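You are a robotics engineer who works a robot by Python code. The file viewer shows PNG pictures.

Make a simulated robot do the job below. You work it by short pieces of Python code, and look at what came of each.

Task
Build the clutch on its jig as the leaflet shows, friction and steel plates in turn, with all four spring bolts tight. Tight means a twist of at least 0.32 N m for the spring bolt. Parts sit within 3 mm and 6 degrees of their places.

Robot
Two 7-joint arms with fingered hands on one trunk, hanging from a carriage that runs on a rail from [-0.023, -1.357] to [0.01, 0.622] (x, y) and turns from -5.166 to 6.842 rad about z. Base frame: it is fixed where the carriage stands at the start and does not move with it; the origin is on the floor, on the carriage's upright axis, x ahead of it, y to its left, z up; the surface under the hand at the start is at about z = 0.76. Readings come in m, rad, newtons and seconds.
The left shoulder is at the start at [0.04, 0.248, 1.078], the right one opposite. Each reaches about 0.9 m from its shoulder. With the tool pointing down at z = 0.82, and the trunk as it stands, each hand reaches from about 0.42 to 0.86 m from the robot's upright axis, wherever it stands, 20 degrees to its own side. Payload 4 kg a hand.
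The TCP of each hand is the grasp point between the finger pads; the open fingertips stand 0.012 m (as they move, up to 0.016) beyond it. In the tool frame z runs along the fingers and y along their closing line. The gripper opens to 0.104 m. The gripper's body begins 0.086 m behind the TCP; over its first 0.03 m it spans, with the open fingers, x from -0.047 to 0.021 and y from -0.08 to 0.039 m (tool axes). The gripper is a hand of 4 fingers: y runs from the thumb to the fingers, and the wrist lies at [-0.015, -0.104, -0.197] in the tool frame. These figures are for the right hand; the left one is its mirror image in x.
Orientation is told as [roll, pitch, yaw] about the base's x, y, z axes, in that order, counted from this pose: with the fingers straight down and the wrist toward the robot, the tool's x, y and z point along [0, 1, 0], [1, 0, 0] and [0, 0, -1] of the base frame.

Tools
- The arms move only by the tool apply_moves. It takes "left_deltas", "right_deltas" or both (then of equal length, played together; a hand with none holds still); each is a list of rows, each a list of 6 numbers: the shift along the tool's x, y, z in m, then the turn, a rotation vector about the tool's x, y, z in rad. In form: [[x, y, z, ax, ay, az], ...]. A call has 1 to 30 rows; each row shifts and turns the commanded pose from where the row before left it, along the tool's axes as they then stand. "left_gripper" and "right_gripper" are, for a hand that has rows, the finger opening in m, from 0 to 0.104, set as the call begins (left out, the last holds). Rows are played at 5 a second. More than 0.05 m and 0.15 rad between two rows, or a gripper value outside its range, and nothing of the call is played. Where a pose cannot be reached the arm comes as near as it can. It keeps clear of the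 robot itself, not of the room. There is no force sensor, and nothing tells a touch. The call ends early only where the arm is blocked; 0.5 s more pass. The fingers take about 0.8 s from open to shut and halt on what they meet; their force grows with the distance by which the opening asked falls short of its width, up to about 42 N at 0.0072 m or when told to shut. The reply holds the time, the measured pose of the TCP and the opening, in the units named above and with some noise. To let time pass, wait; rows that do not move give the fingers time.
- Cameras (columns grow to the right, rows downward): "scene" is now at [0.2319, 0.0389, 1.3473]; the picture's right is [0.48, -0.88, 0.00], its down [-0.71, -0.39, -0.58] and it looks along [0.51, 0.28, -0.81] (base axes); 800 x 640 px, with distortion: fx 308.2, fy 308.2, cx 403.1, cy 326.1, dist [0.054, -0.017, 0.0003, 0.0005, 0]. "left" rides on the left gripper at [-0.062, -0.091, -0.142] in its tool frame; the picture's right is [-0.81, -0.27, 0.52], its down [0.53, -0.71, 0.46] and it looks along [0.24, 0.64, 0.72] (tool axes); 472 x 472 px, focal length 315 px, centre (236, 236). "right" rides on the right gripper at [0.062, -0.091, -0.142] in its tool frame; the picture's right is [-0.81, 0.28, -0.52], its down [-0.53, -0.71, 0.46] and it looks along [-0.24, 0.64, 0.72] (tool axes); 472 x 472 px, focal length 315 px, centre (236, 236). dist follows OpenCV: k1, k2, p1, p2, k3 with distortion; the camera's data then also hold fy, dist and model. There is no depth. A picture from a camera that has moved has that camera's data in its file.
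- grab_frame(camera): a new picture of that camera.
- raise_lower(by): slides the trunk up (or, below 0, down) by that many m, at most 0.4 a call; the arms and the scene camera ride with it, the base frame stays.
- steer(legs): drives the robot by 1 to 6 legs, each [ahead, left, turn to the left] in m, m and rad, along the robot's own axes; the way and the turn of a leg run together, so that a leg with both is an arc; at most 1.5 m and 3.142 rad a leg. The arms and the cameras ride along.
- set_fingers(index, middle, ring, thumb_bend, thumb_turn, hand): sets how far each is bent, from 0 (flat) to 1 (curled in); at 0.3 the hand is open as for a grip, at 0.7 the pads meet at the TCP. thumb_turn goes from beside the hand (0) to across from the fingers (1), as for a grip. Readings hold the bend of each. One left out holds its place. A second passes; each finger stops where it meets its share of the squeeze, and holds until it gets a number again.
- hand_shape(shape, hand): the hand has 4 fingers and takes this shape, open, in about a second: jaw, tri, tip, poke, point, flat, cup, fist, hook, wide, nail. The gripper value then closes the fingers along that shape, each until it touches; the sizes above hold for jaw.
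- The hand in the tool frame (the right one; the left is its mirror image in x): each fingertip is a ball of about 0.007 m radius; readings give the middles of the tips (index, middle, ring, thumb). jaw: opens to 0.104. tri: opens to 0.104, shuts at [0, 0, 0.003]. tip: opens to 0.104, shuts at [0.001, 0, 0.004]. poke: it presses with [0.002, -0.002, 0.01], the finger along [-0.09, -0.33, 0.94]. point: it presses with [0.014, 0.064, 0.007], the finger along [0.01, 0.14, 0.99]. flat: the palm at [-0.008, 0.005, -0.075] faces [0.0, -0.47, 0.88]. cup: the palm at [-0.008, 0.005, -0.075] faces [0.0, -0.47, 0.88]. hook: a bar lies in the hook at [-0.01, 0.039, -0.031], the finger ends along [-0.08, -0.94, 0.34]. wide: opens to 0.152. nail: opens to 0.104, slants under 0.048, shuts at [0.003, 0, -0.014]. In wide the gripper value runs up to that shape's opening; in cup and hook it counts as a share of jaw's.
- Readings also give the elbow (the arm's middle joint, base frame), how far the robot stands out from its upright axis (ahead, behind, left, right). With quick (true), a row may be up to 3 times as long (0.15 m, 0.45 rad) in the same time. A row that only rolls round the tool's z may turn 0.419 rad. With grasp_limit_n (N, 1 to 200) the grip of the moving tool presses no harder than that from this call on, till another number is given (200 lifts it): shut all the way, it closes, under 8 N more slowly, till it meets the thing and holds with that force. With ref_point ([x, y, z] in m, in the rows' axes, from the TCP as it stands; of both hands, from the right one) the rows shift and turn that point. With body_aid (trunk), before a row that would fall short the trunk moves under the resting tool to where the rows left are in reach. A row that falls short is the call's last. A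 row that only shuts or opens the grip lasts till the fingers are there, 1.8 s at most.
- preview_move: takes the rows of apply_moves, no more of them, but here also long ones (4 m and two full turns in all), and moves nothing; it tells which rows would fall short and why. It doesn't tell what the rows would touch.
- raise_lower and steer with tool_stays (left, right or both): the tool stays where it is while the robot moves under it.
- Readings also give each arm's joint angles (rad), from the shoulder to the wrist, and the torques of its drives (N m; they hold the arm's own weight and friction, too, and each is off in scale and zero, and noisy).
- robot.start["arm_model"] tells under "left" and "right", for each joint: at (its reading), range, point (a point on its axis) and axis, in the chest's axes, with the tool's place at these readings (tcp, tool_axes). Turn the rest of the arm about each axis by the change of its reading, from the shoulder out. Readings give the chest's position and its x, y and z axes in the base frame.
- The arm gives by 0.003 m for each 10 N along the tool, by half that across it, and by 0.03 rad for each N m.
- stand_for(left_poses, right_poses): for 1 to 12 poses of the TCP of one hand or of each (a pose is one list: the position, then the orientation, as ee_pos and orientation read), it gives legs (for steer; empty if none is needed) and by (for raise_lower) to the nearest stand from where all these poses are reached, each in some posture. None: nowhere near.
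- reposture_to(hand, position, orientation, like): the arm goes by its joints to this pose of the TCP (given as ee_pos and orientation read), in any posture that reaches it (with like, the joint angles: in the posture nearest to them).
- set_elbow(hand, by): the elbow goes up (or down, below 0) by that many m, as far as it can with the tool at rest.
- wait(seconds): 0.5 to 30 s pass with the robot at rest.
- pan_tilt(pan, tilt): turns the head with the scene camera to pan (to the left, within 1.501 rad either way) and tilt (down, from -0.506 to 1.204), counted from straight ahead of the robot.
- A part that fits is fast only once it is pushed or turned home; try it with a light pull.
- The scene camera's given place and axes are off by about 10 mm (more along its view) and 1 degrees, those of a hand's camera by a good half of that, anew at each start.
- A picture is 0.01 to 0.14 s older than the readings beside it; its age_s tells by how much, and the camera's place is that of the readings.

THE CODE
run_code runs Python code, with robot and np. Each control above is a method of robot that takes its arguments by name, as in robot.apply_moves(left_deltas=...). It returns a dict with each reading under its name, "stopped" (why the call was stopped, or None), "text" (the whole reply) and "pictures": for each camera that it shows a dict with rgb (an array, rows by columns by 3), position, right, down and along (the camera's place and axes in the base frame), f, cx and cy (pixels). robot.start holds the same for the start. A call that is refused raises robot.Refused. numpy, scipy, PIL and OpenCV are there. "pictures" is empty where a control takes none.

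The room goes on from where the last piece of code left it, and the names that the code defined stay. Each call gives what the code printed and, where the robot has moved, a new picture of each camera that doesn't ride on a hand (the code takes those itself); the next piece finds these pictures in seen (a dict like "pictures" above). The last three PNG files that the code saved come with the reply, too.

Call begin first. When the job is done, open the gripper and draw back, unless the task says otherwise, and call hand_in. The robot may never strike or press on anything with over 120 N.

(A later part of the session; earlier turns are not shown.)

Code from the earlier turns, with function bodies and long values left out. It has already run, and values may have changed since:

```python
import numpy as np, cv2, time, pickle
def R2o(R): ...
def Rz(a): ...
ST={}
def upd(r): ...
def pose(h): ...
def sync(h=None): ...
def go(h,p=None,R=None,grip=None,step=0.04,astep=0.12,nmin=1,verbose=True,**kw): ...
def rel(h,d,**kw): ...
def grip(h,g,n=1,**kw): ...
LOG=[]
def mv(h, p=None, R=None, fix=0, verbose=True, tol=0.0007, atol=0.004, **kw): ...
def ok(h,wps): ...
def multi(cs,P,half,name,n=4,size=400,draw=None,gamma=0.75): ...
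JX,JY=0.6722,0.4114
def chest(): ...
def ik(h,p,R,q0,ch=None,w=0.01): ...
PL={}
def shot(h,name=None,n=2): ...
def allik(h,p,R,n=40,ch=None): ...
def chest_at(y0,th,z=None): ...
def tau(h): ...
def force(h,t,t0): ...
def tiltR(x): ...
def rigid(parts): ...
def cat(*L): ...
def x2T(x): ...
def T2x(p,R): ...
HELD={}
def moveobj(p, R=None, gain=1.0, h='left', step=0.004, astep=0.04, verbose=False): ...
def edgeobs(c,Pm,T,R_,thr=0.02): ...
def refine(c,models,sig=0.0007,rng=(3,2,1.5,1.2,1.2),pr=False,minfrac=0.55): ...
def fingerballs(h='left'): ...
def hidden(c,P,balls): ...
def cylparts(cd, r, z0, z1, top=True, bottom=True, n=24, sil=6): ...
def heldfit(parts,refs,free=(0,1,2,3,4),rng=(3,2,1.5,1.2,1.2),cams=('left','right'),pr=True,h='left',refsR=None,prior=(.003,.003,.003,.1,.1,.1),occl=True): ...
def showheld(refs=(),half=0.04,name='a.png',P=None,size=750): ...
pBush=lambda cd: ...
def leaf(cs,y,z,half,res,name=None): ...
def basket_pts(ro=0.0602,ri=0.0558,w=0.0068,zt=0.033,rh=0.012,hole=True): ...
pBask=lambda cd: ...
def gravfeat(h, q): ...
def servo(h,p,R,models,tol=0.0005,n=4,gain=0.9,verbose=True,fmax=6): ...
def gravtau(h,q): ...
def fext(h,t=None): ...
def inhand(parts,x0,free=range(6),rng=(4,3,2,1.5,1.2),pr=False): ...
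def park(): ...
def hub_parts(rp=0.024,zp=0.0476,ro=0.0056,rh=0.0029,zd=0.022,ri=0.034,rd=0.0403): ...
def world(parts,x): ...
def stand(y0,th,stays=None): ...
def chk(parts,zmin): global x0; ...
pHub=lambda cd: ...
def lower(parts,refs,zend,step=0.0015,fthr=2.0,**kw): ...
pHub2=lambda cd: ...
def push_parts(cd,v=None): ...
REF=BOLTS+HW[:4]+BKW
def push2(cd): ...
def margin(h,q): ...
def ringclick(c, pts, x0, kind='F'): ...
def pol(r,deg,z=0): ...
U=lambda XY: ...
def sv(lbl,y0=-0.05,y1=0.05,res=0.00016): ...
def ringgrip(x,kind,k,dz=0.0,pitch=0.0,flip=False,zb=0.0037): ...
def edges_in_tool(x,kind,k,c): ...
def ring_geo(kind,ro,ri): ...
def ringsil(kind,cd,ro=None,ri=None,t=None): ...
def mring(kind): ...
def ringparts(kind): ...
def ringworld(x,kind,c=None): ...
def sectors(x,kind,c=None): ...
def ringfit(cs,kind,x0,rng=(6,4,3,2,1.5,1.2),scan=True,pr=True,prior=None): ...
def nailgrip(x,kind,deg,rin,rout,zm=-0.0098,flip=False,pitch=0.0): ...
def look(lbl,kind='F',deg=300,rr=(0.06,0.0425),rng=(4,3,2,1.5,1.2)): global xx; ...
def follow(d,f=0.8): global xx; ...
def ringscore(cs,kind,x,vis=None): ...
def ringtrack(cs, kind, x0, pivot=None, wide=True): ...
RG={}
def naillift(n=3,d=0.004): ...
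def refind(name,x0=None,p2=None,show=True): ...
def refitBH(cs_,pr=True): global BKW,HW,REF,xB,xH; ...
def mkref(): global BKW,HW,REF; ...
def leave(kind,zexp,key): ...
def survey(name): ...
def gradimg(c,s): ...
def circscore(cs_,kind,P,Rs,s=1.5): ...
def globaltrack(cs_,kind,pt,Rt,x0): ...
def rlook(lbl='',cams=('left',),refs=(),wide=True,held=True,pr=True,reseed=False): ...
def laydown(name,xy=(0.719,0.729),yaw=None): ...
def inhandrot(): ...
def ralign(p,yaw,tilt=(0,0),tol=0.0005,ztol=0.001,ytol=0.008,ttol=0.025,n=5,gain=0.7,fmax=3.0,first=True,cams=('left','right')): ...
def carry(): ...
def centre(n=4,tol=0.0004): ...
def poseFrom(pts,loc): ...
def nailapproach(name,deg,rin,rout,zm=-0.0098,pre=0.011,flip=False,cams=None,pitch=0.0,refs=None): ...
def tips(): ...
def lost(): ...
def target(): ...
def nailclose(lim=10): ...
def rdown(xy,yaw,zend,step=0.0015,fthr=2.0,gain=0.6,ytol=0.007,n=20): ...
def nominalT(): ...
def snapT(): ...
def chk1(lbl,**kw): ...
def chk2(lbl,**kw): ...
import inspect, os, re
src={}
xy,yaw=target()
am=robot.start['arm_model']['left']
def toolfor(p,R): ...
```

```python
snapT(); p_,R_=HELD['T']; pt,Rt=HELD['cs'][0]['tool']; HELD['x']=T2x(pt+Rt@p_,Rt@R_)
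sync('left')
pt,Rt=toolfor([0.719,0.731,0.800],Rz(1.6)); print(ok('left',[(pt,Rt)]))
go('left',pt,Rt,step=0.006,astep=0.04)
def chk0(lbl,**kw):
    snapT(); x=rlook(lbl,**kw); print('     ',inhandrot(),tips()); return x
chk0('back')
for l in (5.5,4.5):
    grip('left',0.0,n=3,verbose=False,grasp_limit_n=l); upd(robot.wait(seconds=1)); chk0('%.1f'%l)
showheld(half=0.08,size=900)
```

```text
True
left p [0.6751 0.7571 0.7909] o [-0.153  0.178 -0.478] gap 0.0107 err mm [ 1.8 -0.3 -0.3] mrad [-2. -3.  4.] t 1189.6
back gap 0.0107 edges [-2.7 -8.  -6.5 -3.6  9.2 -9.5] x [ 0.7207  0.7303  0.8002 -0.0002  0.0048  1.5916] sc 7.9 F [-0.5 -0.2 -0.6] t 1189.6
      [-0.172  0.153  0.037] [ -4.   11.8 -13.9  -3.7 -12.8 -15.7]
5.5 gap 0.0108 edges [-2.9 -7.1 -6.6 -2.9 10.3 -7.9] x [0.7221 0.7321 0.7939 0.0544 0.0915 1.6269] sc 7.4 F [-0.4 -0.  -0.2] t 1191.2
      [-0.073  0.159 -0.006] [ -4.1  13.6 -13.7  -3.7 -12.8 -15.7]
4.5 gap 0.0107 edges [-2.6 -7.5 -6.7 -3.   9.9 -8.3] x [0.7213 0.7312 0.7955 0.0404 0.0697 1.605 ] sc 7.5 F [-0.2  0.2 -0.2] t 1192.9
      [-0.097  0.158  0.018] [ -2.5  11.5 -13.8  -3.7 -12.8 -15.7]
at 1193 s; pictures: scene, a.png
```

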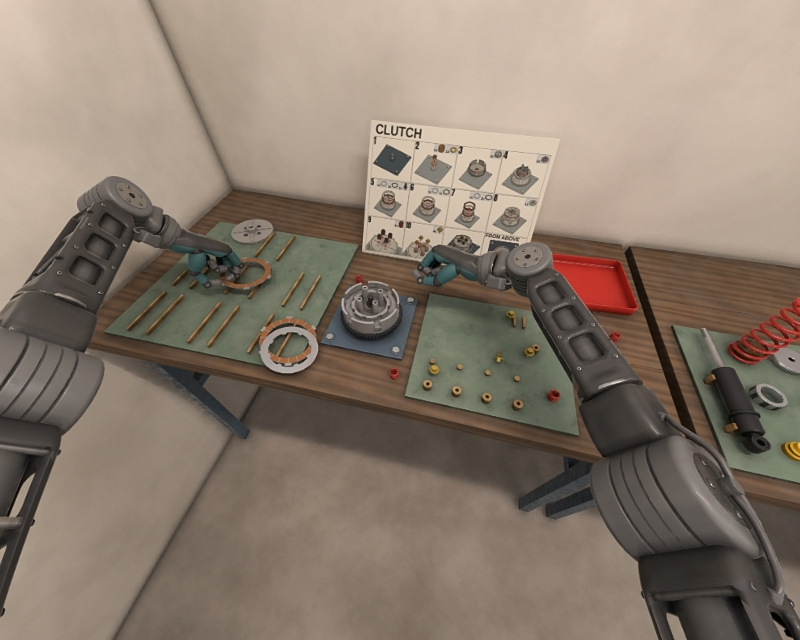

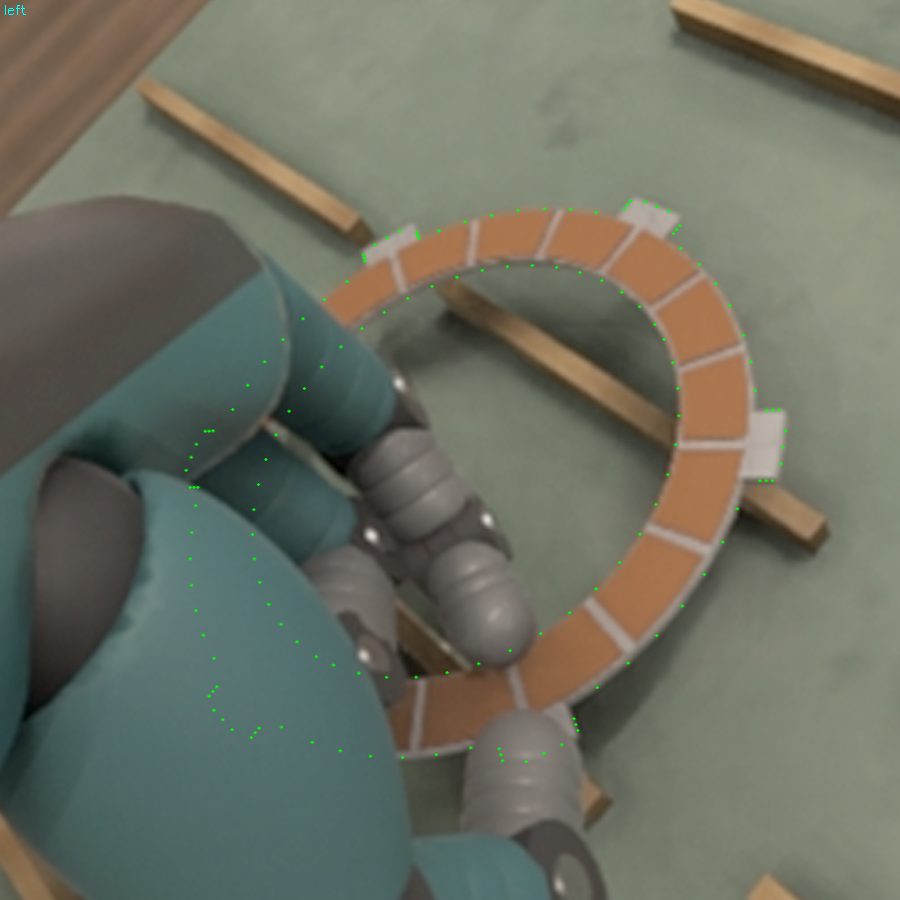

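```python
xy=(0.719,0.731); yaw=2.094
moveobj([*xy,0.797],Rz(yaw),step=0.005,astep=0.04); chk0('turn')
for z in (0.789,0.783,0.7800):
    moveobj([*xy,z],Rz(yaw),step=0.004); x=chk0('dn')
    if fext('left')[2]>2.0: break
showheld(half=0.08,size=900)
```

```text
turn gap 0.0107 edges [-2.3 -7.9 -7.  -2.9  9.5 -8.6] x [ 0.7194  0.7303  0.797   0.0031 -0.0006  2.0843] sc 7.3 F [ 0.2  0.1 -0. ] t 1196.0
      [-0.096  0.158  0.026] [ -2.5  11.5 -13.8  -3.7 -12.8 -15.7]
dn gap 0.0107 edges [-2.2 -7.7 -6.6 -2.8  9.7 -8.3] x [ 0.7187  0.7314  0.7888  0.0002 -0.0011  2.0914] sc 7.9 F [-0.2  0.1  0.1] t 1196.8
      [-0.098  0.155  0.027] [ -2.5  11.5 -13.8  -3.7 -12.8 -15.7]
dn gap 0.0107 edges [-2.3 -7.8 -6.7 -2.9  9.6 -8.4] x [ 0.7188  0.7307  0.7843 -0.0019 -0.0003  2.0926] sc 8.4 F [-0.5 -0.1 -0. ] t 1197.5
      [-0.096  0.153  0.026] [ -2.5  11.5 -13.8  -3.7 -12.8 -15.7]
dn gap 0.0107 edges [-2.3 -7.7 -6.8 -2.8  9.7 -8.4] x [ 0.718   0.7315  0.7794 -0.0044  0.0031  2.1008] sc 8.4 F [ 0.  -0.  -0.4] t 1198.2
      [-0.094  0.152  0.026] [ -2.5  11.5 -13.8  -3.7 -12.8 -15.7]
at 1198 s; pictures: scene, a.png
```

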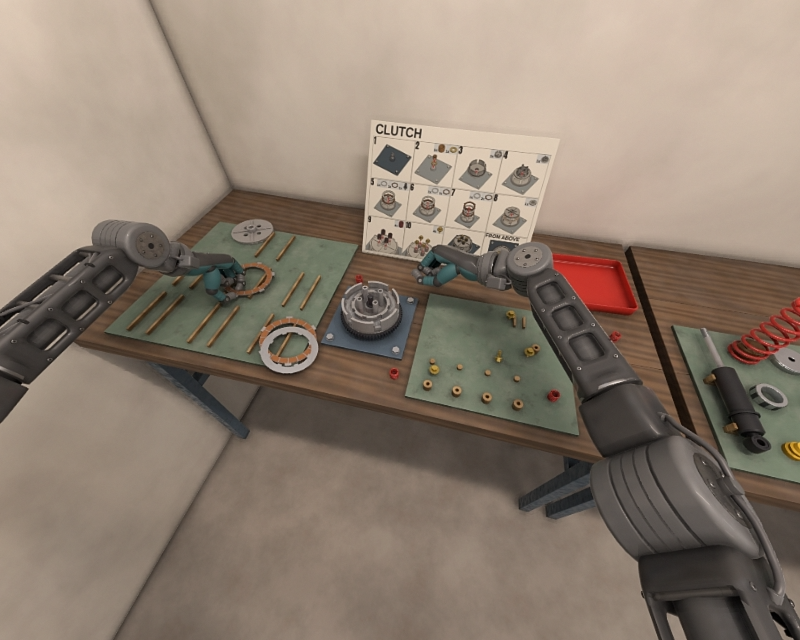

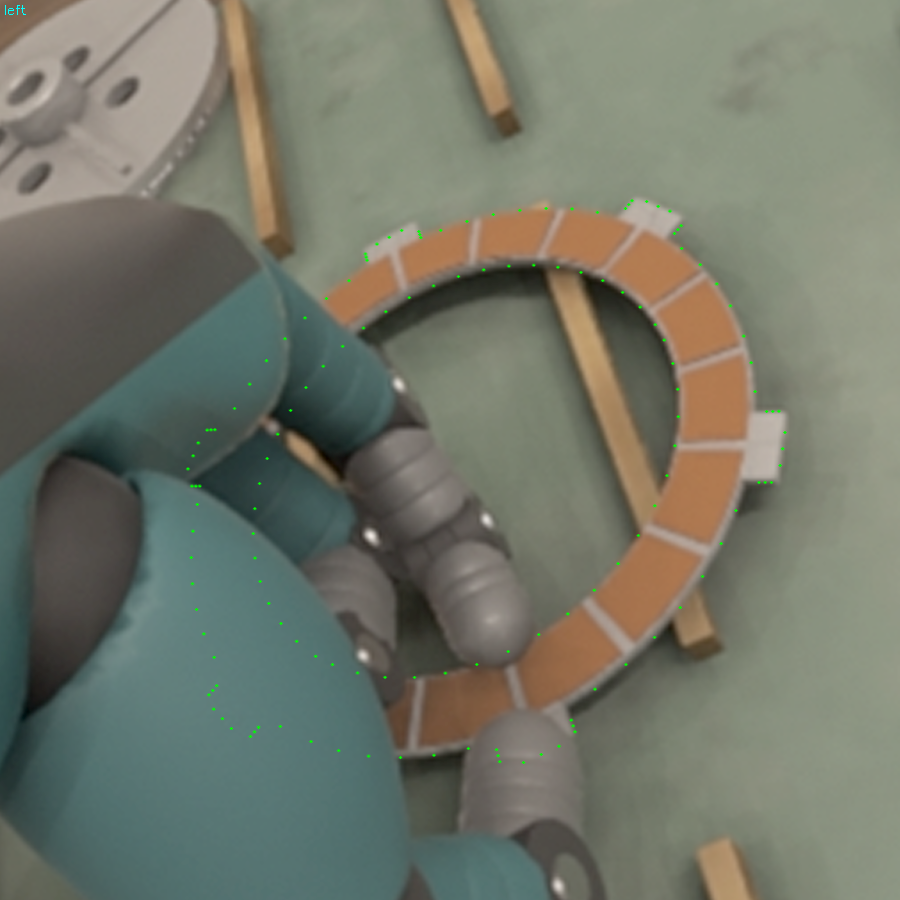

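```python
RG['shut']=False; x=HELD['x'].copy(); x[2:5]=[0.7785,0,0]
grip('left',0.020,n=2,verbose=False,grasp_limit_n=5); grip('left',0.029,n=2,verbose=False)
sync('left'); rel('left',[0,0,0.012],step=0.004,verbose=False); rel('left',[0,0,0.03],step=0.015,verbose=False)
PL['F2']=x; vs=survey('F2')
nailapproach('F2',60,0.0425,0.060,cams=vs,zm=-0.0104)
def nailclose2(lim):
    w=RG['rr'][0]-RG['rr'][1]; RG['shut']=False
    for g,l in ((w+0.0025,5),(w-0.0025,5),(w-0.0065,5),(max(0,w-0.0105),min(6,lim)),(0,lim)):
        grip('left',g,n=2,verbose=False,grasp_limit_n=l); RG['shut']=g<w-0.005; rlook('%.4f'%g,wide=RG['shut']); print('     ',inhandrot(),tips())
nailclose2(7); sync('left')
for d in (0.004,0.011):
    rel('left',[0,0,d],step=0.004,verbose=False); chk0('lift')
for i in range(3): upd(robot.wait(seconds=2)); chk0('wait')
showheld(half=0.07,size=900)
```

```text
fit [ 0.7176  0.7317  0.7777 -0.0011  0.0013  2.0796] n 278 med 0.29
fit [ 0.7177  0.7315  0.7778 -0.0033 -0.0011  2.0818] n 525 med 0.38
[0.667  0.7343 0.7665] [-0.0033 -0.0012 -0.0125]
servo err [0.9 0.4 0.1]
open gap 0.0275 edges [ -2.9 -10.3 -10.7  -2.8   7.2 -10.6] x [ 0.7174  0.7316  0.7781 -0.0021  0.0021  2.085 ] sc 8.0 F [-0.2  0.   0. ] t 1211.9
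0.0200 gap 0.0194 edges [ -3.1 -10.2 -10.6  -3.    7.3 -10.5] x [0.7174 0.7316 0.7781 0.0001 0.0023 2.087 ] sc 7.6 F [ 0.1 -0.   0. ] t 1213.2
      [ 0.007  0.007 -0.008] [ -2.8  15.1 -14.1  -2.3 -17.2 -15.1]
0.0150 gap 0.0156 edges [-3.1 -8.2 -9.9 -3.   9.3 -9.9] x [ 0.7194  0.7315  0.7777 -0.0057 -0.0019  2.0846] sc 7.6 F [ 0.1 -0.  -0.2] t 1214.3
      [ 0.003  0.001 -0.004] [ -2.8  15.1 -14.1  -2.1 -14.7 -15.6]
0.0110 gap 0.0123 edges [-3.4 -7.8 -9.5 -3.5  9.7 -9.8] x [ 0.7194  0.7307  0.7791 -0.0031 -0.022   2.0761] sc 7.5 F [0.1 0.3 0.9] t 1215.4
      [-0.016  0.005  0.002] [ -2.6  13.2 -14.   -3.3 -13.1 -15. ]
0.0070 gap 0.0122 edges [-3.1 -7.5 -8.4 -3.2  9.9 -9.5] x [ 0.7196  0.7307  0.7805 -0.0075 -0.0682  2.0719] sc 7.7 F [0.1 0.4 0.9] t 1216.0
      [-0.063  0.002  0.008] [ -2.6  13.2 -14.   -3.3 -13.1 -15. ]
0.0000 gap 0.0122 edges [-3.  -7.5 -8.4 -3.2  9.9 -9.5] x [ 0.7196  0.7307  0.7806 -0.0088 -0.0698  2.0703] sc 7.8 F [0.3 0.3 0.7] t 1216.6
      [-0.064  0.     0.009] [ -2.6  13.2 -14.   -3.3 -13.1 -15. ]
lift gap 0.012 edges [-2.6 -7.9 -7.5 -3.4  9.5 -9.4] x [ 0.7189  0.7291  0.7857  0.0776 -0.1184  2.0404] sc 7.9 F [-0.3 -0.2  0.1] t 1217.3
      [-0.111  0.088  0.039] [ -4.   13.3 -14.4  -2.6 -13.2 -14.9]
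lift gap 0.0109 edges [-2.8 -7.4 -6.6 -3.  10.  -8.8] x [ 0.7187  0.7307  0.7971  0.1228 -0.1309  2.073 ] sc 7.8 F [ 0.6  0.2 -0.8] t 1218.3
      [-0.123  0.133  0.007] [ -3.3  13.1 -14.2  -2.9 -14.  -14.7]
wait gap 0.0109 edges [-2.8 -7.3 -6.5 -3.1 10.  -8.7] x [ 0.7188  0.7303  0.7969  0.1221 -0.1312  2.0727] sc 7.8 F [-0.2  0.   0.1] t 1220.3
      [-0.124  0.132  0.006] [ -3.3  13.1 -14.2  -2.9 -14.  -14.7]
wait gap 0.0109 edges [-2.4 -6.9 -6.  -2.8 10.5 -8.1] x [ 0.7193  0.7304  0.7962  0.1181 -0.1274  2.0677] sc 7.6 F [ 0.2 -0.  -0.3] t 1222.3
      [-0.12   0.129  0.011] [ -3.3  13.1 -14.2  -2.9 -14.  -14.7]
wait gap 0.0109 edges [-2.5 -7.  -6.2 -2.8 10.3 -8.2] x [ 0.7192  0.7304  0.7963  0.1193 -0.1266  2.0683] sc 7.6 F [ 0.2 -0.  -0.5] t 1224.3
      [-0.119  0.13   0.011] [ -3.3  13.1 -14.2  -2.9 -14.  -14.7]
at 1224 s; pictures: scene, a.png
```

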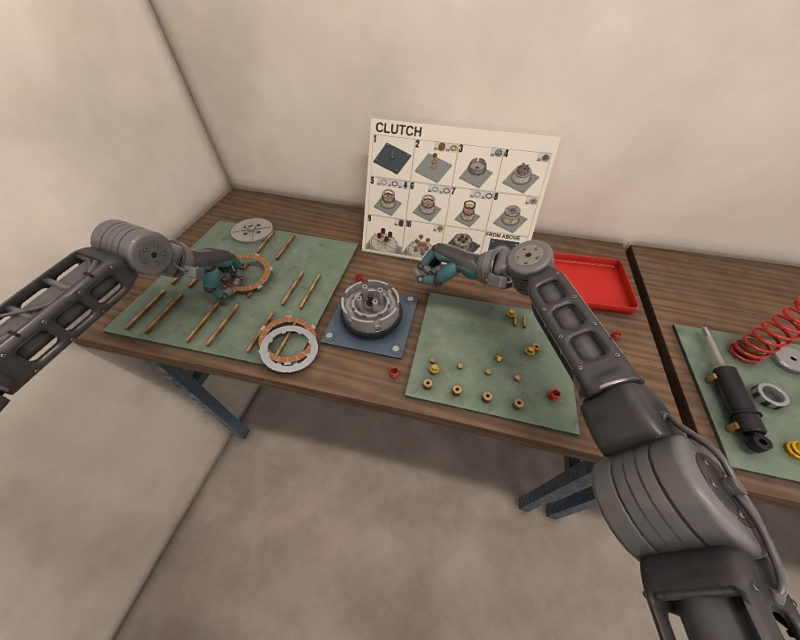

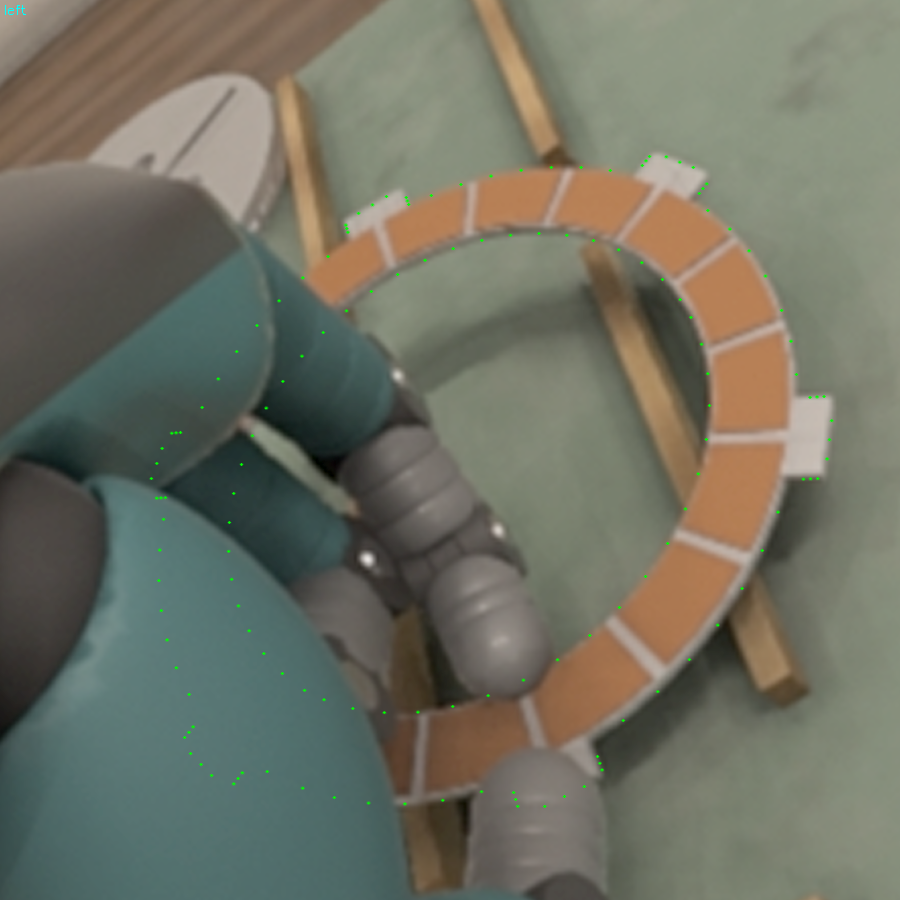

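```python
xy,yaw=target()
Ps=[toolfor([*xy,z],tiltR([0,0,0,0.08,0,yaw])) for z in (0.87,0.83)]
print([(np.round(p,4),R2o(R)) for p,R in Ps])
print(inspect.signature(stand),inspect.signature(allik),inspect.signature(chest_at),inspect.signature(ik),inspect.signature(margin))
print(src['ik'][1]); print(src['margin'][1]); print(src['chest'][1])
print({k:v for k,v in ST.items() if 'chest' in k or 'base' in k or 'carr' in k})
pr_,Rr_=pose('right')
r=robot.stand_for(left_poses=[list(map(float,[*p,*R2o(R)])) for p,R in Ps],right_poses=[list(map(float,[*pr_,*R2o(Rr_)]))]); print(r['text'][:600])
```

```text
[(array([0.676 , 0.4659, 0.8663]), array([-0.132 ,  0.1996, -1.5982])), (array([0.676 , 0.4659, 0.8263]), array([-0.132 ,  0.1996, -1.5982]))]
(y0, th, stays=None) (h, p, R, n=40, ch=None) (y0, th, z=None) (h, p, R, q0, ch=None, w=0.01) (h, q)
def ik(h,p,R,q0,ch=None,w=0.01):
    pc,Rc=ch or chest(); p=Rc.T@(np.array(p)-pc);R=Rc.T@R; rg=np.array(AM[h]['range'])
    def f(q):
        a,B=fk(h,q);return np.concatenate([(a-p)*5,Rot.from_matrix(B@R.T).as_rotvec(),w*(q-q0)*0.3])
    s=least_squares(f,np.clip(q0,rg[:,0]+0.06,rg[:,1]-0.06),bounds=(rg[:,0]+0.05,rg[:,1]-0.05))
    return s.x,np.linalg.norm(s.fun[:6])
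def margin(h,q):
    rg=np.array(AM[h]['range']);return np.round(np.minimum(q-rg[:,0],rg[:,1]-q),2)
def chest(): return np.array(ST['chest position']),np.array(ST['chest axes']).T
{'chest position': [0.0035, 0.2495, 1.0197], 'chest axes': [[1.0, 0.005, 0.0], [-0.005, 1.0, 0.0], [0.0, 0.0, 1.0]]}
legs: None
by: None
at 1224 s; pictures: scene
```

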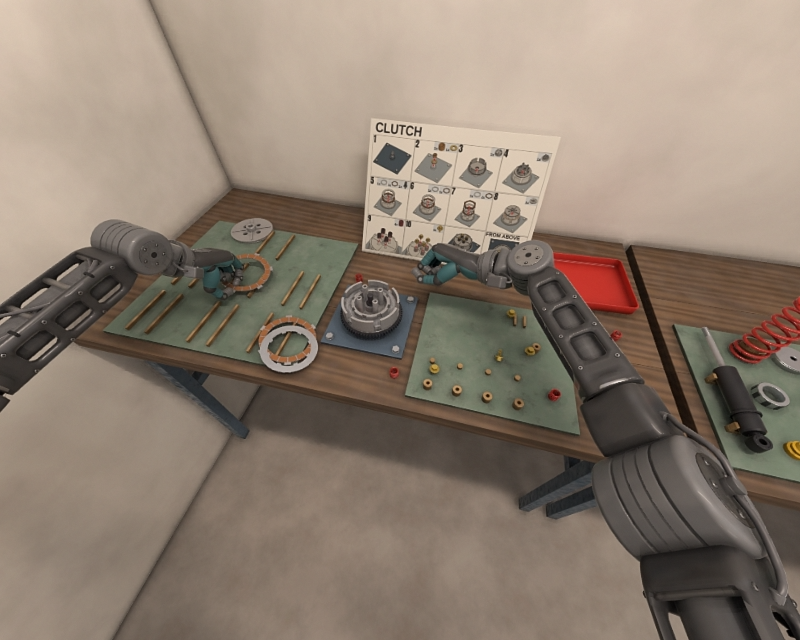

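```python
qL=np.array(ST['left_joint angles']);qR=np.array(ST['right_joint angles']); print(qL,qR,margin('right',qR))
for y0 in (0.25,0.33,0.40,0.47):
  for th in (0,-0.1,-0.2,-0.3):
    ch=chest_at(y0,th); o=[]
    for p,R in Ps[1:]:
        q,e=ik('left',p,R,qL,ch); o.append((round(e,3),round(q[3],2),margin('left',q).min()))
    q,e=ik('right',pr_,Rr_,qR,ch)
    print(y0,th,o,'R',round(e,3),round(q[3],2),margin('right',q).min())
```

```text
[ 1.145  1.075 -1.054  1.279  1.258 -0.997  0.148] [ 1.332  0.049 -1.08   0.496  2.122 -0.942 -0.663] [1.64 0.45 1.49 0.46 0.74 1.07 2.34]
0.25 0 [(np.float64(0.0), np.float64(0.44), np.float64(0.26))] R 0.0 0.51 0.45
0.25 -0.1 [(np.float64(0.0), np.float64(0.78), np.float64(0.27))] R 0.054 0.18 0.15
0.25 -0.2 [(np.float64(0.0), np.float64(0.98), np.float64(0.28))] R 0.14 0.18 0.11
0.25 -0.3 [(np.float64(0.0), np.float64(1.13), np.float64(0.3))] R 0.227 0.25 0.05
0.33 0 [(np.float64(0.0), np.float64(0.44), np.float64(0.31))] R 0.0 0.67 0.64
0.33 -0.1 [(np.float64(0.0), np.float64(0.78), np.float64(0.32))] R 0.015 0.18 0.15
0.33 -0.2 [(np.float64(0.0), np.float64(0.99), np.float64(0.34))] R 0.1 0.18 0.15
0.33 -0.3 [(np.float64(0.0), np.float64(1.15), np.float64(0.35))] R 0.185 0.18 0.12
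0.4 0 [(np.float64(0.007), np.float64(0.19), np.float64(0.15))] R 0.0 0.7 0.66
0.4 -0.1 [(np.float64(0.0), np.float64(0.71), np.float64(0.36))] R 0.008 0.18 0.15
0.4 -0.2 [(np.float64(0.0), np.float64(0.94), np.float64(0.38))] R 0.092 0.18 0.15
0.4 -0.3 [(np.float64(0.0), np.float64(1.12), np.float64(0.39))] R 0.176 0.18 0.15
0.47 0 [(np.float64(0.055), np.float64(0.18), np.float64(0.15))] R 0.0 0.63 0.6
0.47 -0.1 [(np.float64(0.0), np.float64(0.5), np.float64(0.4))] R 0.024 0.18 0.15
0.47 -0.2 [(np.float64(0.0), np.float64(0.81), np.float64(0.41))] R 0.107 0.18 0.15
0.47 -0.3 [(np.float64(0.0), np.float64(1.02), np.float64(0.43))] R 0.191 0.18 0.15
at 1224 s; pictures: none, as the robot has not moved
```

```python
Rf=tiltR([0,0,0,0.08,0,yaw])
path=[([0.72,0.728,0.815],Rz(2.05)),([0.69,0.66,0.83],Rz(1.7)),([0.66,0.60,0.86],Rz(1.2)),([0.65,0.56,0.87],tiltR([0,0,0,0.05,0,0.8])),([0.65,0.53,0.87],Rf),([0.665,0.47,0.87],Rf),([*xy,0.87],Rf),([*xy,0.83],Rf)]
print(ok('left',[toolfor(p,R) for p,R in path]))
q=qL
for p,R in path:
    q,e=ik('left',*toolfor(p,R),q); print(np.round(q,2),round(e,3))
```

```text
True
[ 1.24  0.98 -1.02  1.08  1.4  -1.19  0.01] 0.0
[ 1.22  0.99 -0.98  1.18  1.54 -1.29 -0.25] 0.0
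[ 1.3   0.87 -0.96  1.07  1.66 -1.53 -0.7 ] 0.0
[ 1.42  0.68 -1.01  0.83  1.65 -1.73 -1.08] 0.0
[ 1.55  0.43 -1.09  0.45  1.59 -1.86 -1.46] 0.0
[ 1.58  0.28 -1.1   0.33  1.58 -1.82 -1.44] 0.0
[ 1.61  0.13 -1.1   0.18  1.57 -1.78 -1.43] 0.002
[ 1.58  0.08 -1.11  0.08  1.57 -1.73 -1.5 ] 0.002
at 1224 s; pictures: scene
```

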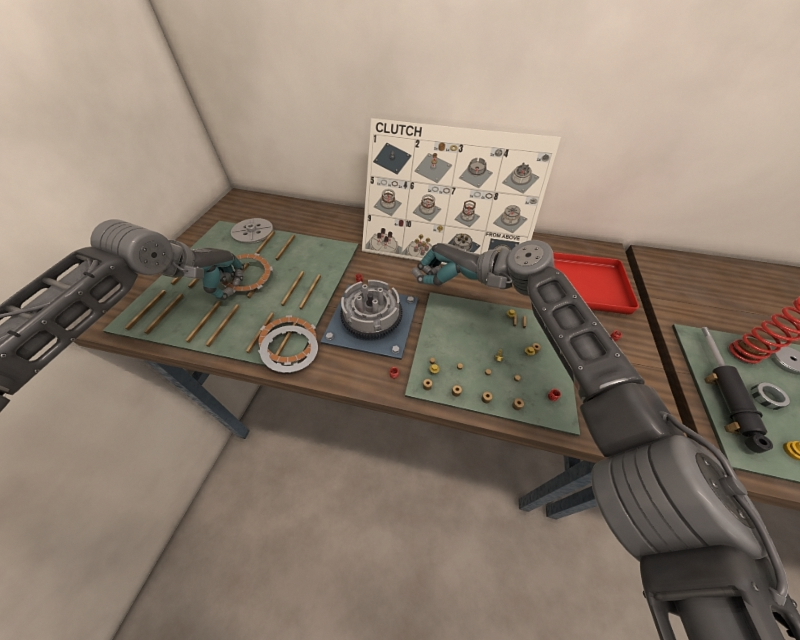

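```python
rel('left',[-0.03,0,0.008],step=0.006,verbose=False); chk0('up')
stand(0.315,-0.09); sync('left'); sync('right'); chk0('stand')
print(pose('right')[0],chest())
path=[([0.71,0.72,0.815],Rz(1.95)),([0.69,0.66,0.83],Rz(1.7)),([0.66,0.60,0.86],Rz(1.2)),([0.65,0.56,0.87],tiltR([0,0,0,0.05,0,0.8])),([0.65,0.53,0.87],Rf),([0.665,0.47,0.87],Rf),([*xy,0.87],Rf),([*xy,0.83],Rf)]
print(ok('left',[toolfor(p,R) for p,R in path]))
q=np.array(ST['left_joint angles'])
for p,R in path:
    q,e=ik('left',*toolfor(p,R),q); print(np.round(q,2),round(e,3))
c=refine(shot('right'),REF,pr=True); multi([('R',c)],[JX,JY,0.82],0.11,'a.png',n=1,size=800,draw=[m[0] for m in REF])
```

```text
up gap 0.0109 edges [-2.8 -7.6 -7.1 -3.1  9.8 -9.1] x [ 0.6887  0.7293  0.8044  0.1268 -0.1199  2.0711] sc 7.3 F [ 0.6  0.2 -0.6] t 1225.9
      [-0.112  0.136  0.008] [ -3.3  13.1 -14.2  -2.9 -14.  -14.7]
[] None [0.0047, 0.3144, 1.0196] [0.006, 0.314, -0.092] [0.6817, 0.7336, 0.7893] [0.7321, 0.3143, 0.8408]
stand gap 0.0109 edges [-2.6 -7.2 -6.5 -3.  10.2 -8.5] x [ 0.7329  0.7248  0.8036  0.1126 -0.1346  1.9687] sc 7.5 F [ 0.1  0.  -0.3] t 1227.9
      [-0.116  0.134  0.013] [ -3.3  13.1 -14.2  -2.4 -12.8 -15.7]
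[0.7321 0.3143 0.8408] (array([0.0047, 0.3144, 1.0196]), array([[ 0.9957,  0.0927,  0.0002],
       [-0.0927,  0.9957,  0.0001],
       [-0.0002, -0.0001,  1.    ]]))
True
[ 1.14  1.18 -1.    1.38  1.44 -1.16  0.14] 0.0
[ 1.15  1.15 -0.99  1.44  1.53 -1.22 -0.04] 0.0
[ 1.22  1.03 -0.95  1.33  1.7  -1.44 -0.51] 0.0
[ 1.34  0.84 -0.99  1.13  1.7  -1.66 -0.86] 0.0
[ 1.43  0.64 -1.05  0.88  1.68 -1.81 -1.17] 0.0
[ 1.46  0.51 -1.07  0.79  1.65 -1.77 -1.13] 0.0
[ 1.49  0.38 -1.09  0.72  1.64 -1.74 -1.09] 0.0
[ 1.42  0.39 -1.09  0.74  1.63 -1.68 -1.1 ] 0.0
  refine right [-0.5  0.1 -0.4 -0.9 -0.1  0.3] [0.29 1.   0.   0.   0.89 0.86 0.93 1.   0.86 0.14 0.86 1.   1.   0.82]
at 1228 s; pictures: scene, a.png
```

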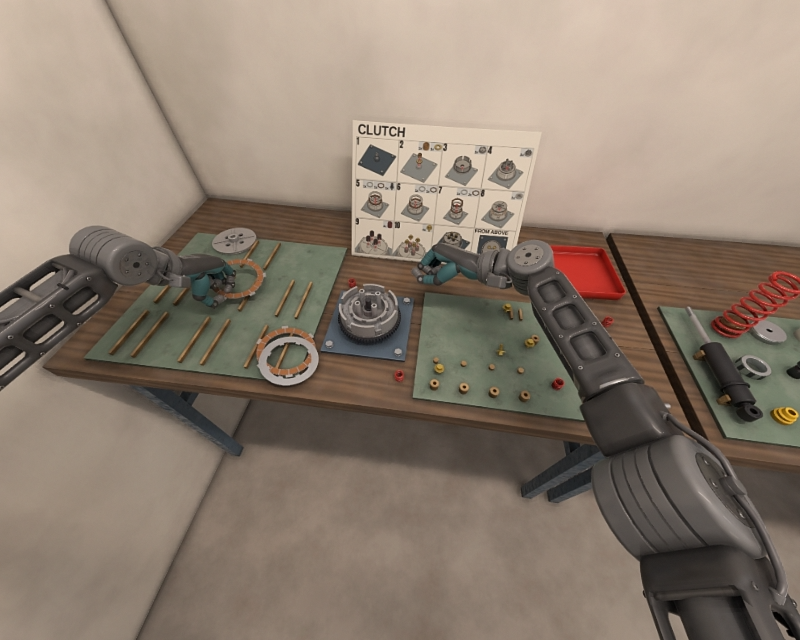

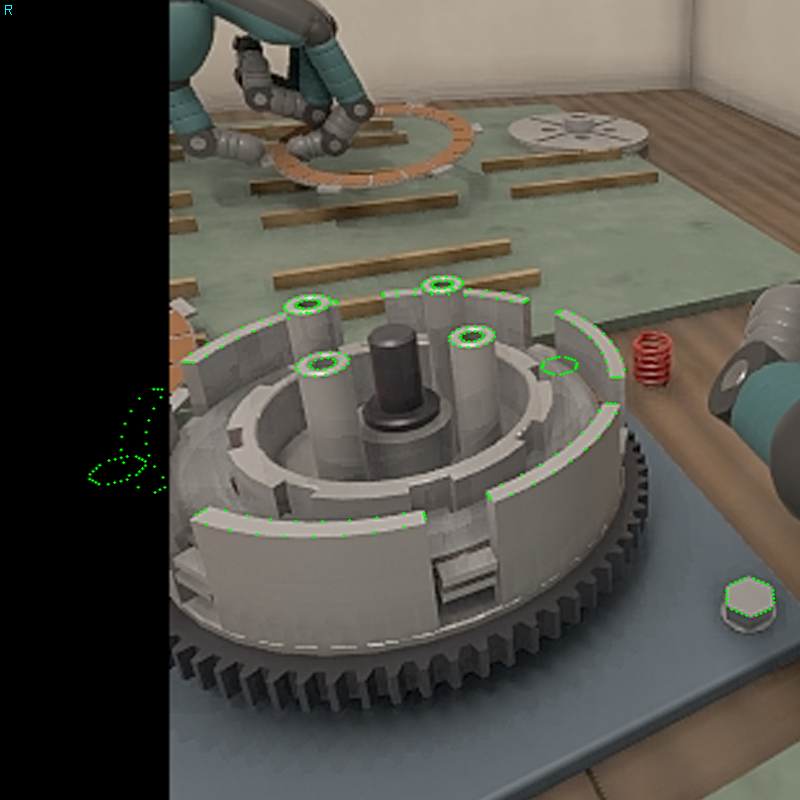

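```python
c=shot('right'); pt,Rt=c['tool']; cp=c['position']; dR=Rz(0.085)
pn=cp+dR@(pt-cp)+[-0.006,0,0.002]; print(pn)
if ok('right',[(pn,dR@Rt)]): mv('right',pn,dR@Rt,step=0.01,astep=0.04)
for p,R in path[:6]:
    moveobj(p,R,step=0.010,astep=0.05); chk0('carry')
    if ST['left_finger_gap']<0.008: raise RuntimeError('lost')
chk0('2',cams=('left','right'),refs=REF); showheld(REF,half=0.10,size=900)
```

```text
[0.7161 0.3213 0.8431]
right p [0.7171 0.3189 0.8432] o [ 0.602 -0.393  0.747] gap 0.0001 err mm [ 1.  -2.4  0.1] mrad [-1. -0. -2.] t 1228.8
carry* gap 0.0107 edges [-0.5 -5.5 -6.3 -1.9 11.9 -5.2] x [0.7107 0.718  0.8054 0.0453 0.1644 1.868 ] sc 6.8 F [ 0.4 -0.2 -0.4] t 1230.0
      [0.057 0.158 0.084] [ -2.6  12.9 -13.2  -1.8 -12.1 -16.5]
carry* gap 0.011 edges [-2.3 -5.7 -4.  -3.  11.6 -6.1] x [ 0.6896  0.6608  0.8368 -0.0807 -0.1554  1.7612] sc 6.7 F [-0.1  0.1 -0.2] t 1231.6
      [-0.121  0.13   0.033] [ -1.9  12.3 -14.2  -2.  -12.8 -15.6]
carry gap 0.0111 edges [-2.2 -6.8 -7.1 -3.3 10.6 -8.7] x [0.6592 0.5998 0.8621 0.0036 0.0247 1.1793] sc 7.1 F [-0.4 -0.1 -0.4] t 1234.5
      [-0.096  0.111  0.055] [ -1.9  12.3 -14.2  -3.  -12.7 -15.2]
carry gap 0.0111 edges [-2.6 -6.9 -8.1 -3.6 10.5 -9.5] x [ 0.6496  0.5599  0.87    0.0694 -0.0105  0.8037] sc 7.3 F [-0.  -0.4 -0.3] t 1236.5
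      [-0.085  0.127  0.051] [ -1.9  12.3 -14.2  -3.  -12.7 -15.2]
carry gap 0.0111 edges [-2.5 -7.2 -6.9 -3.5 10.2 -8.3] x [0.6501 0.5296 0.8686 0.0795 0.027  0.4937] sc 7.0 F [-0.1 -0.3 -0.9] t 1238.3
      [-0.084  0.102  0.053] [ -3.2  14.1 -14.6  -3.  -12.7 -15.2]
carry gap 0.0111 edges [-2.5 -6.8 -7.2 -3.6 10.6 -8.6] x [ 0.6638  0.469   0.869   0.0885 -0.0162  0.4898] sc 7.2 F [-0.2  0.1 -0.7] t 1240.1
      [-0.08   0.121  0.054] [ -3.2  14.1 -14.6  -3.  -12.7 -15.2]
2 gap 0.0111 edges [-2.4 -7.5 -8.1 -3.5  9.9 -9.3] x [ 0.6642  0.4699  0.8698  0.0923 -0.0076  0.4864] sc 17.2 F [-0.2  0.1 -0.7] t 1240.1
      [-0.075  0.112  0.058] [ -3.2  14.1 -14.6  -3.  -12.7 -15.2]
at 1240 s; pictures: scene, a.png
```

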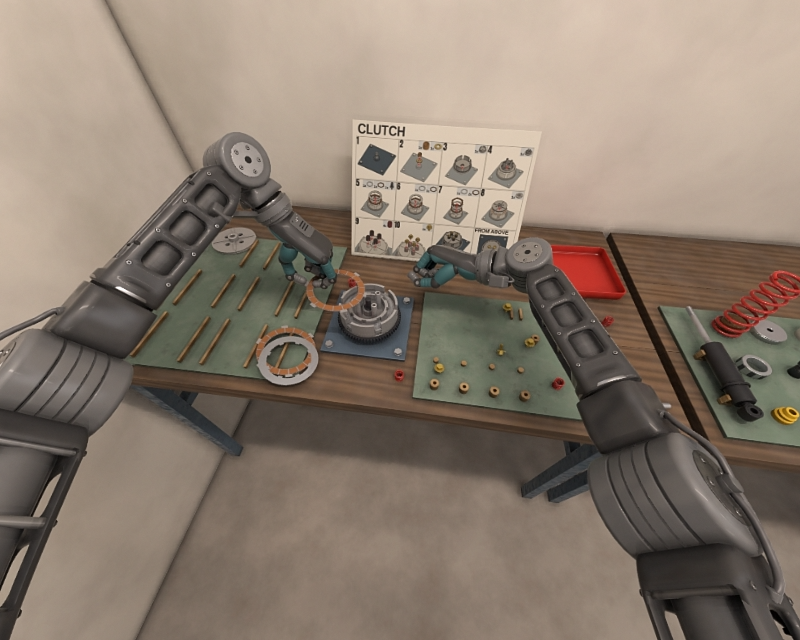

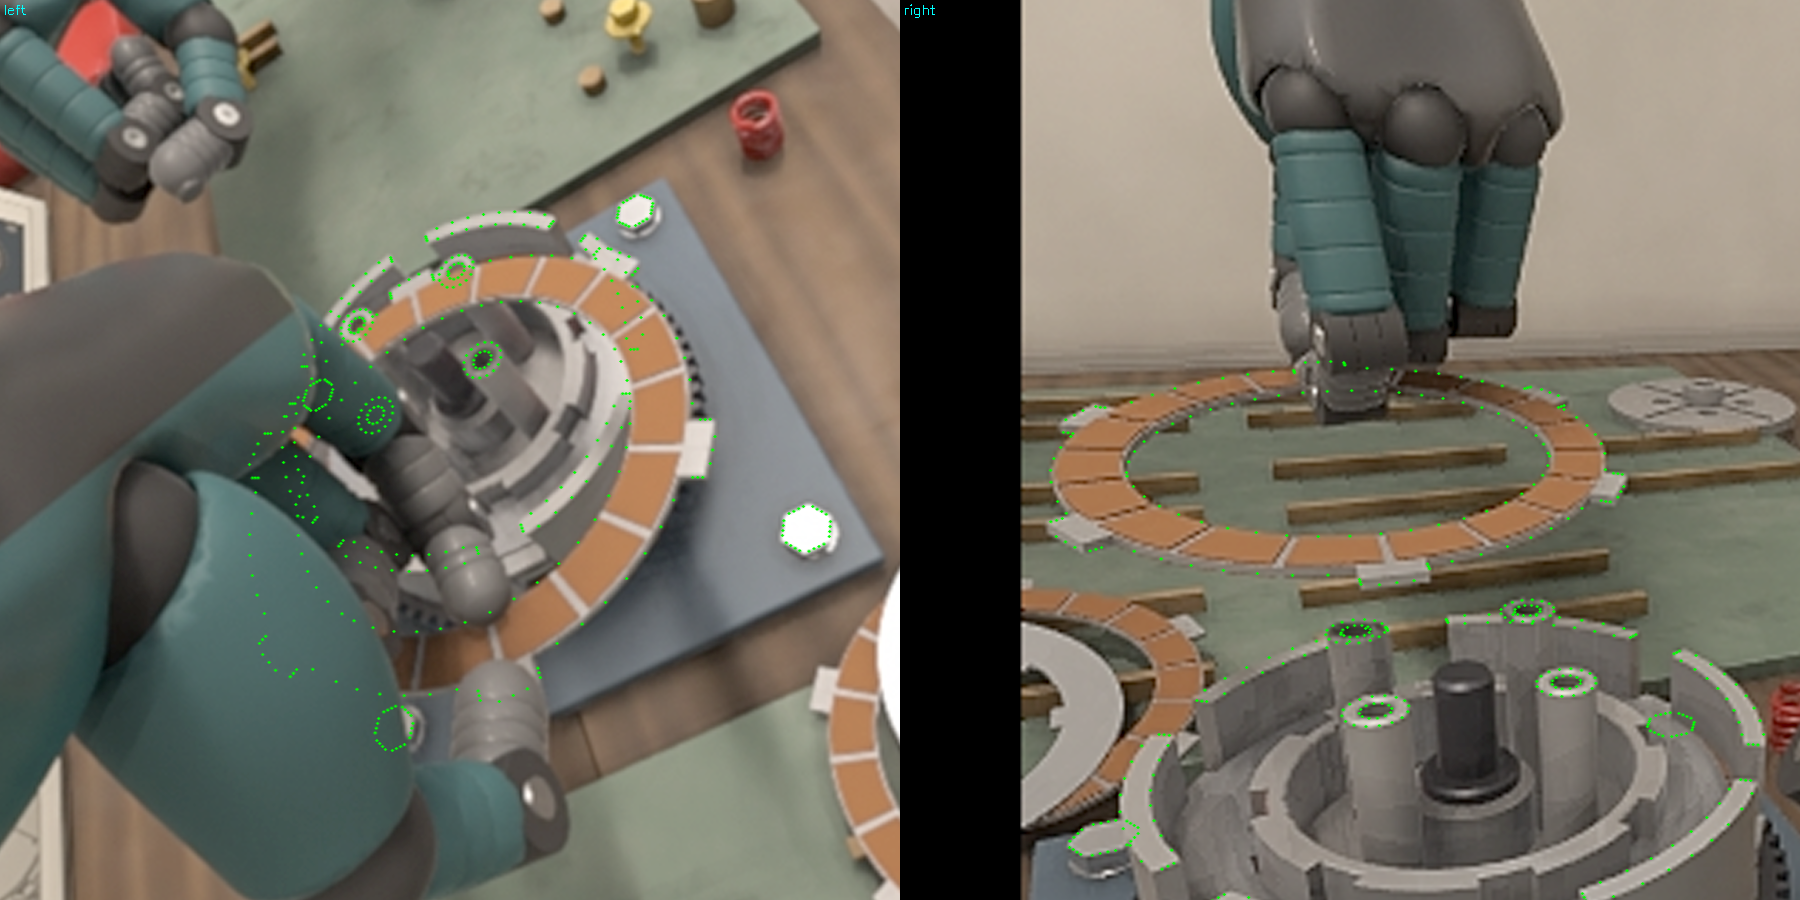

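```python
xy,yaw=target()
moveobj([*xy,0.870],Rf,step=0.008); chk0('over',cams=('left','right'),refs=REF)
print(ralign([*xy,0.857],yaw,tilt=(0.09,0),tol=0.002,ztol=0.004,ytol=0.02,n=2,first=False))
print(ralign([*xy,0.842],yaw,tilt=(0.09,0),tol=0.001,ztol=0.003,ytol=0.015,n=3,first=False)); print(inhandrot(),tips())
showheld(REF,half=0.08,size=900)
```

```text
over gap 0.0111 edges [-2.2 -7.3 -8.3 -3.3 10.2 -9.4] x [ 0.6727  0.4126  0.8706  0.0892 -0.0084  0.4868] sc 17.4 F [-0.2  0.1 -0.6] t 1242.1
      [-0.069  0.113  0.059] [ -3.2  14.1 -14.6  -3.  -12.7 -15.2]
al gap 0.0111 edges [-2.2 -7.5 -8.3 -3.3  9.9 -9.4] x [ 0.6728  0.412   0.8577  0.0835 -0.0007  0.4922] sc 17.9 F [-0.5  0.  -1.1] t 1243.0
True
al gap 0.0111 edges [-2.2 -7.2 -8.  -3.3 10.2 -9.2] x [ 0.6726  0.4112  0.842   0.0815 -0.0015  0.4926] sc 17.9 F [-0.5  0.2 -0.7] t 1244.3
True
[-0.073  0.111  0.058] [ -3.2  14.1 -14.6  -3.  -12.7 -15.2]
at 1244 s; pictures: scene, a.png
```

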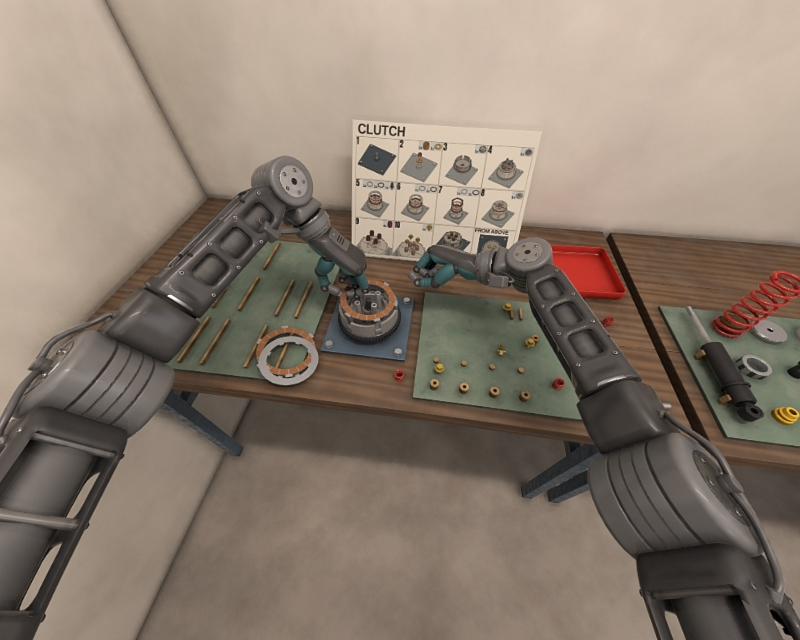

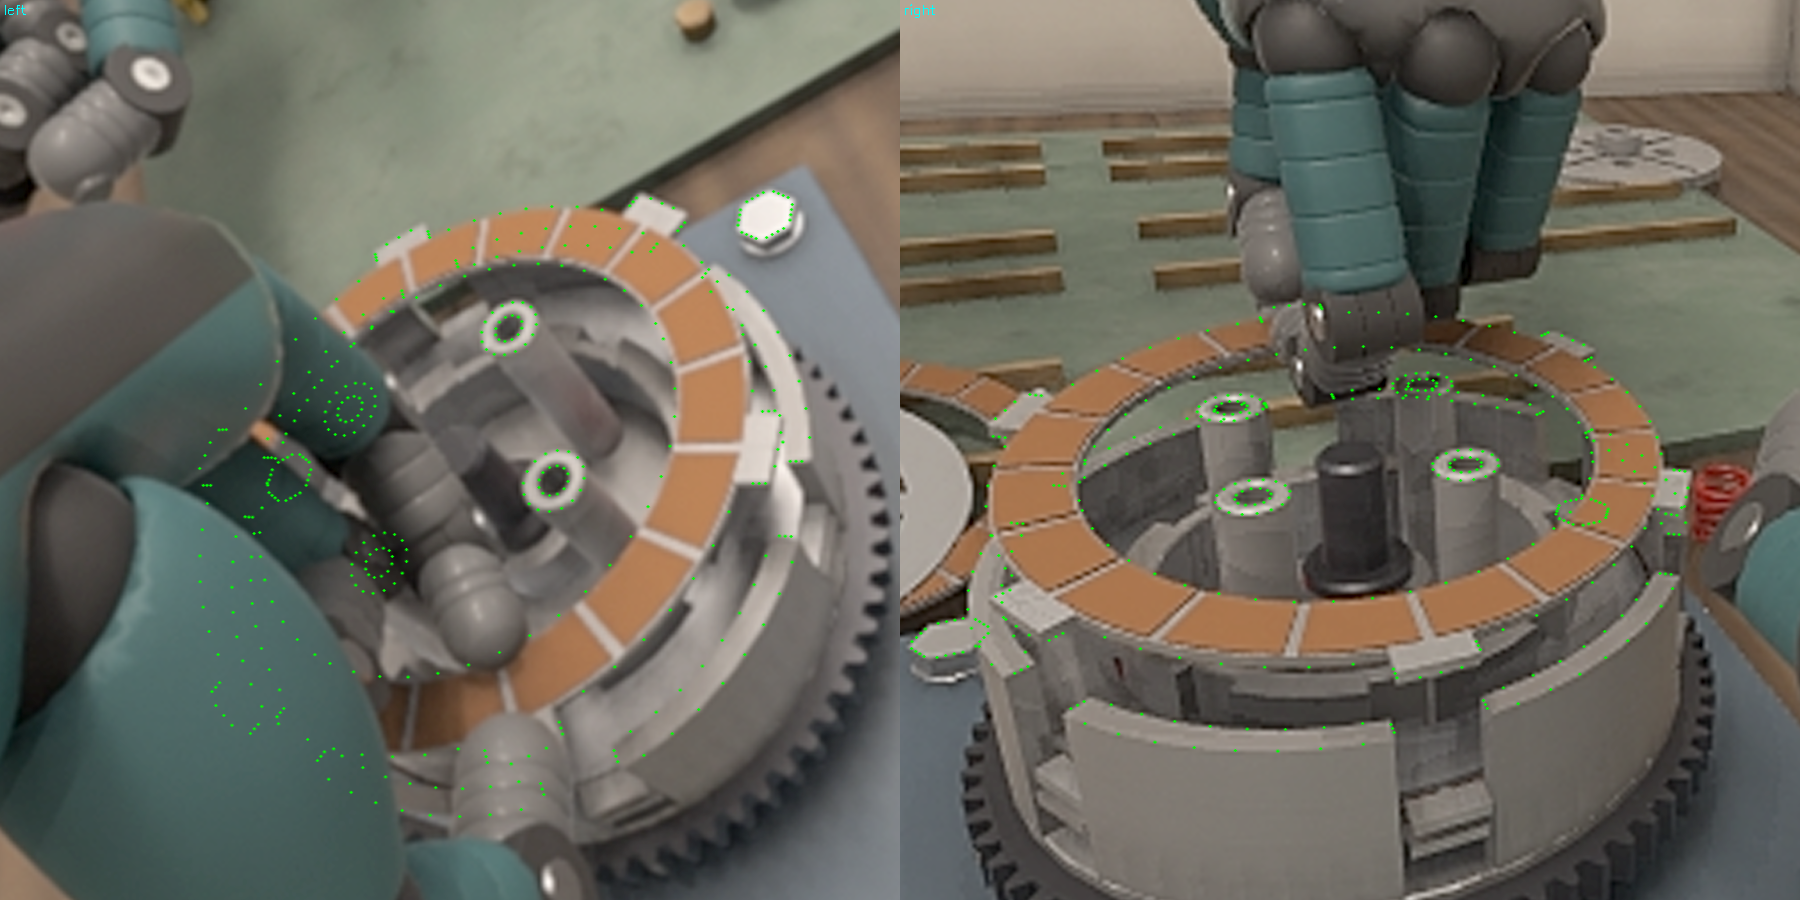

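```python
print(rdown(xy,yaw,0.8275)); print(inhandrot(),tips())
showheld(REF,half=0.08,size=900)
```

```text
dn gap 0.0111 edges [-2.4 -7.3 -8.  -3.5 10.1 -9.2] x [ 0.6725  0.4125  0.8404  0.08   -0.0019  0.4941] sc 17.5 F [-0.5  0.6 -0.6] t 1244.7
dn gap 0.0111 edges [-2.4 -7.3 -8.1 -3.4 10.2 -9.3] x [ 0.6724  0.4115  0.8394  0.0815 -0.0042  0.4938] sc 17.7 F [-0.3  0.5  0.4] t 1245.2
dn gap 0.0111 edges [-2.4 -7.3 -8.1 -3.5 10.2 -9.3] x [ 0.6732  0.4126  0.8382  0.0808 -0.0027  0.4931] sc 17.8 F [-0.2  0.3 -0.3] t 1245.9
dn gap 0.0111 edges [-2.3 -7.1 -8.1 -3.4 10.3 -9.3] x [ 0.6734  0.4115  0.837   0.0825 -0.0025  0.4915] sc 17.7 F [-0.6  0.1 -0.2] t 1246.3
dn gap 0.0111 edges [-2.1 -7.  -8.3 -3.2 10.4 -9.5] x [ 0.6719  0.411   0.8353  0.0836 -0.0014  0.4905] sc 18.1 F [-0.3  0.2 -0.4] t 1246.9
dn gap 0.0111 edges [-2.2 -7.3 -8.5 -3.3 10.1 -9.6] x [ 0.672   0.4112  0.8332  0.0847 -0.0004  0.4913] sc 17.5 F [-0.6  0.3 -0.1] t 1247.4
dn gap 0.0111 edges [-2.2 -7.4 -8.6 -3.3 10.  -9.8] x [ 0.673   0.4115  0.8322  0.0856 -0.      0.4902] sc 17.5 F [-0.8  0.6  0. ] t 1247.8
dn gap 0.0111 edges [-2.2 -7.2 -8.6 -3.3 10.2 -9.7] x [ 0.6733  0.4117  0.8312  0.0846 -0.0021  0.4906] sc 16.9 F [-0.6  1.   1.6] t 1248.3
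dn gap 0.0111 edges [ -2.3  -6.8  -9.1  -3.4  10.7 -10.2] x [ 0.6727  0.412   0.8301  0.0805 -0.0028  0.49  ] sc 16.9 F [0.5 1.8 1.7] t 1249.0
force
[-0.071  0.112  0.062] [ -3.2  14.1 -14.6  -3.  -12.7 -15.2]
at 1249 s; pictures: scene, a.png
```

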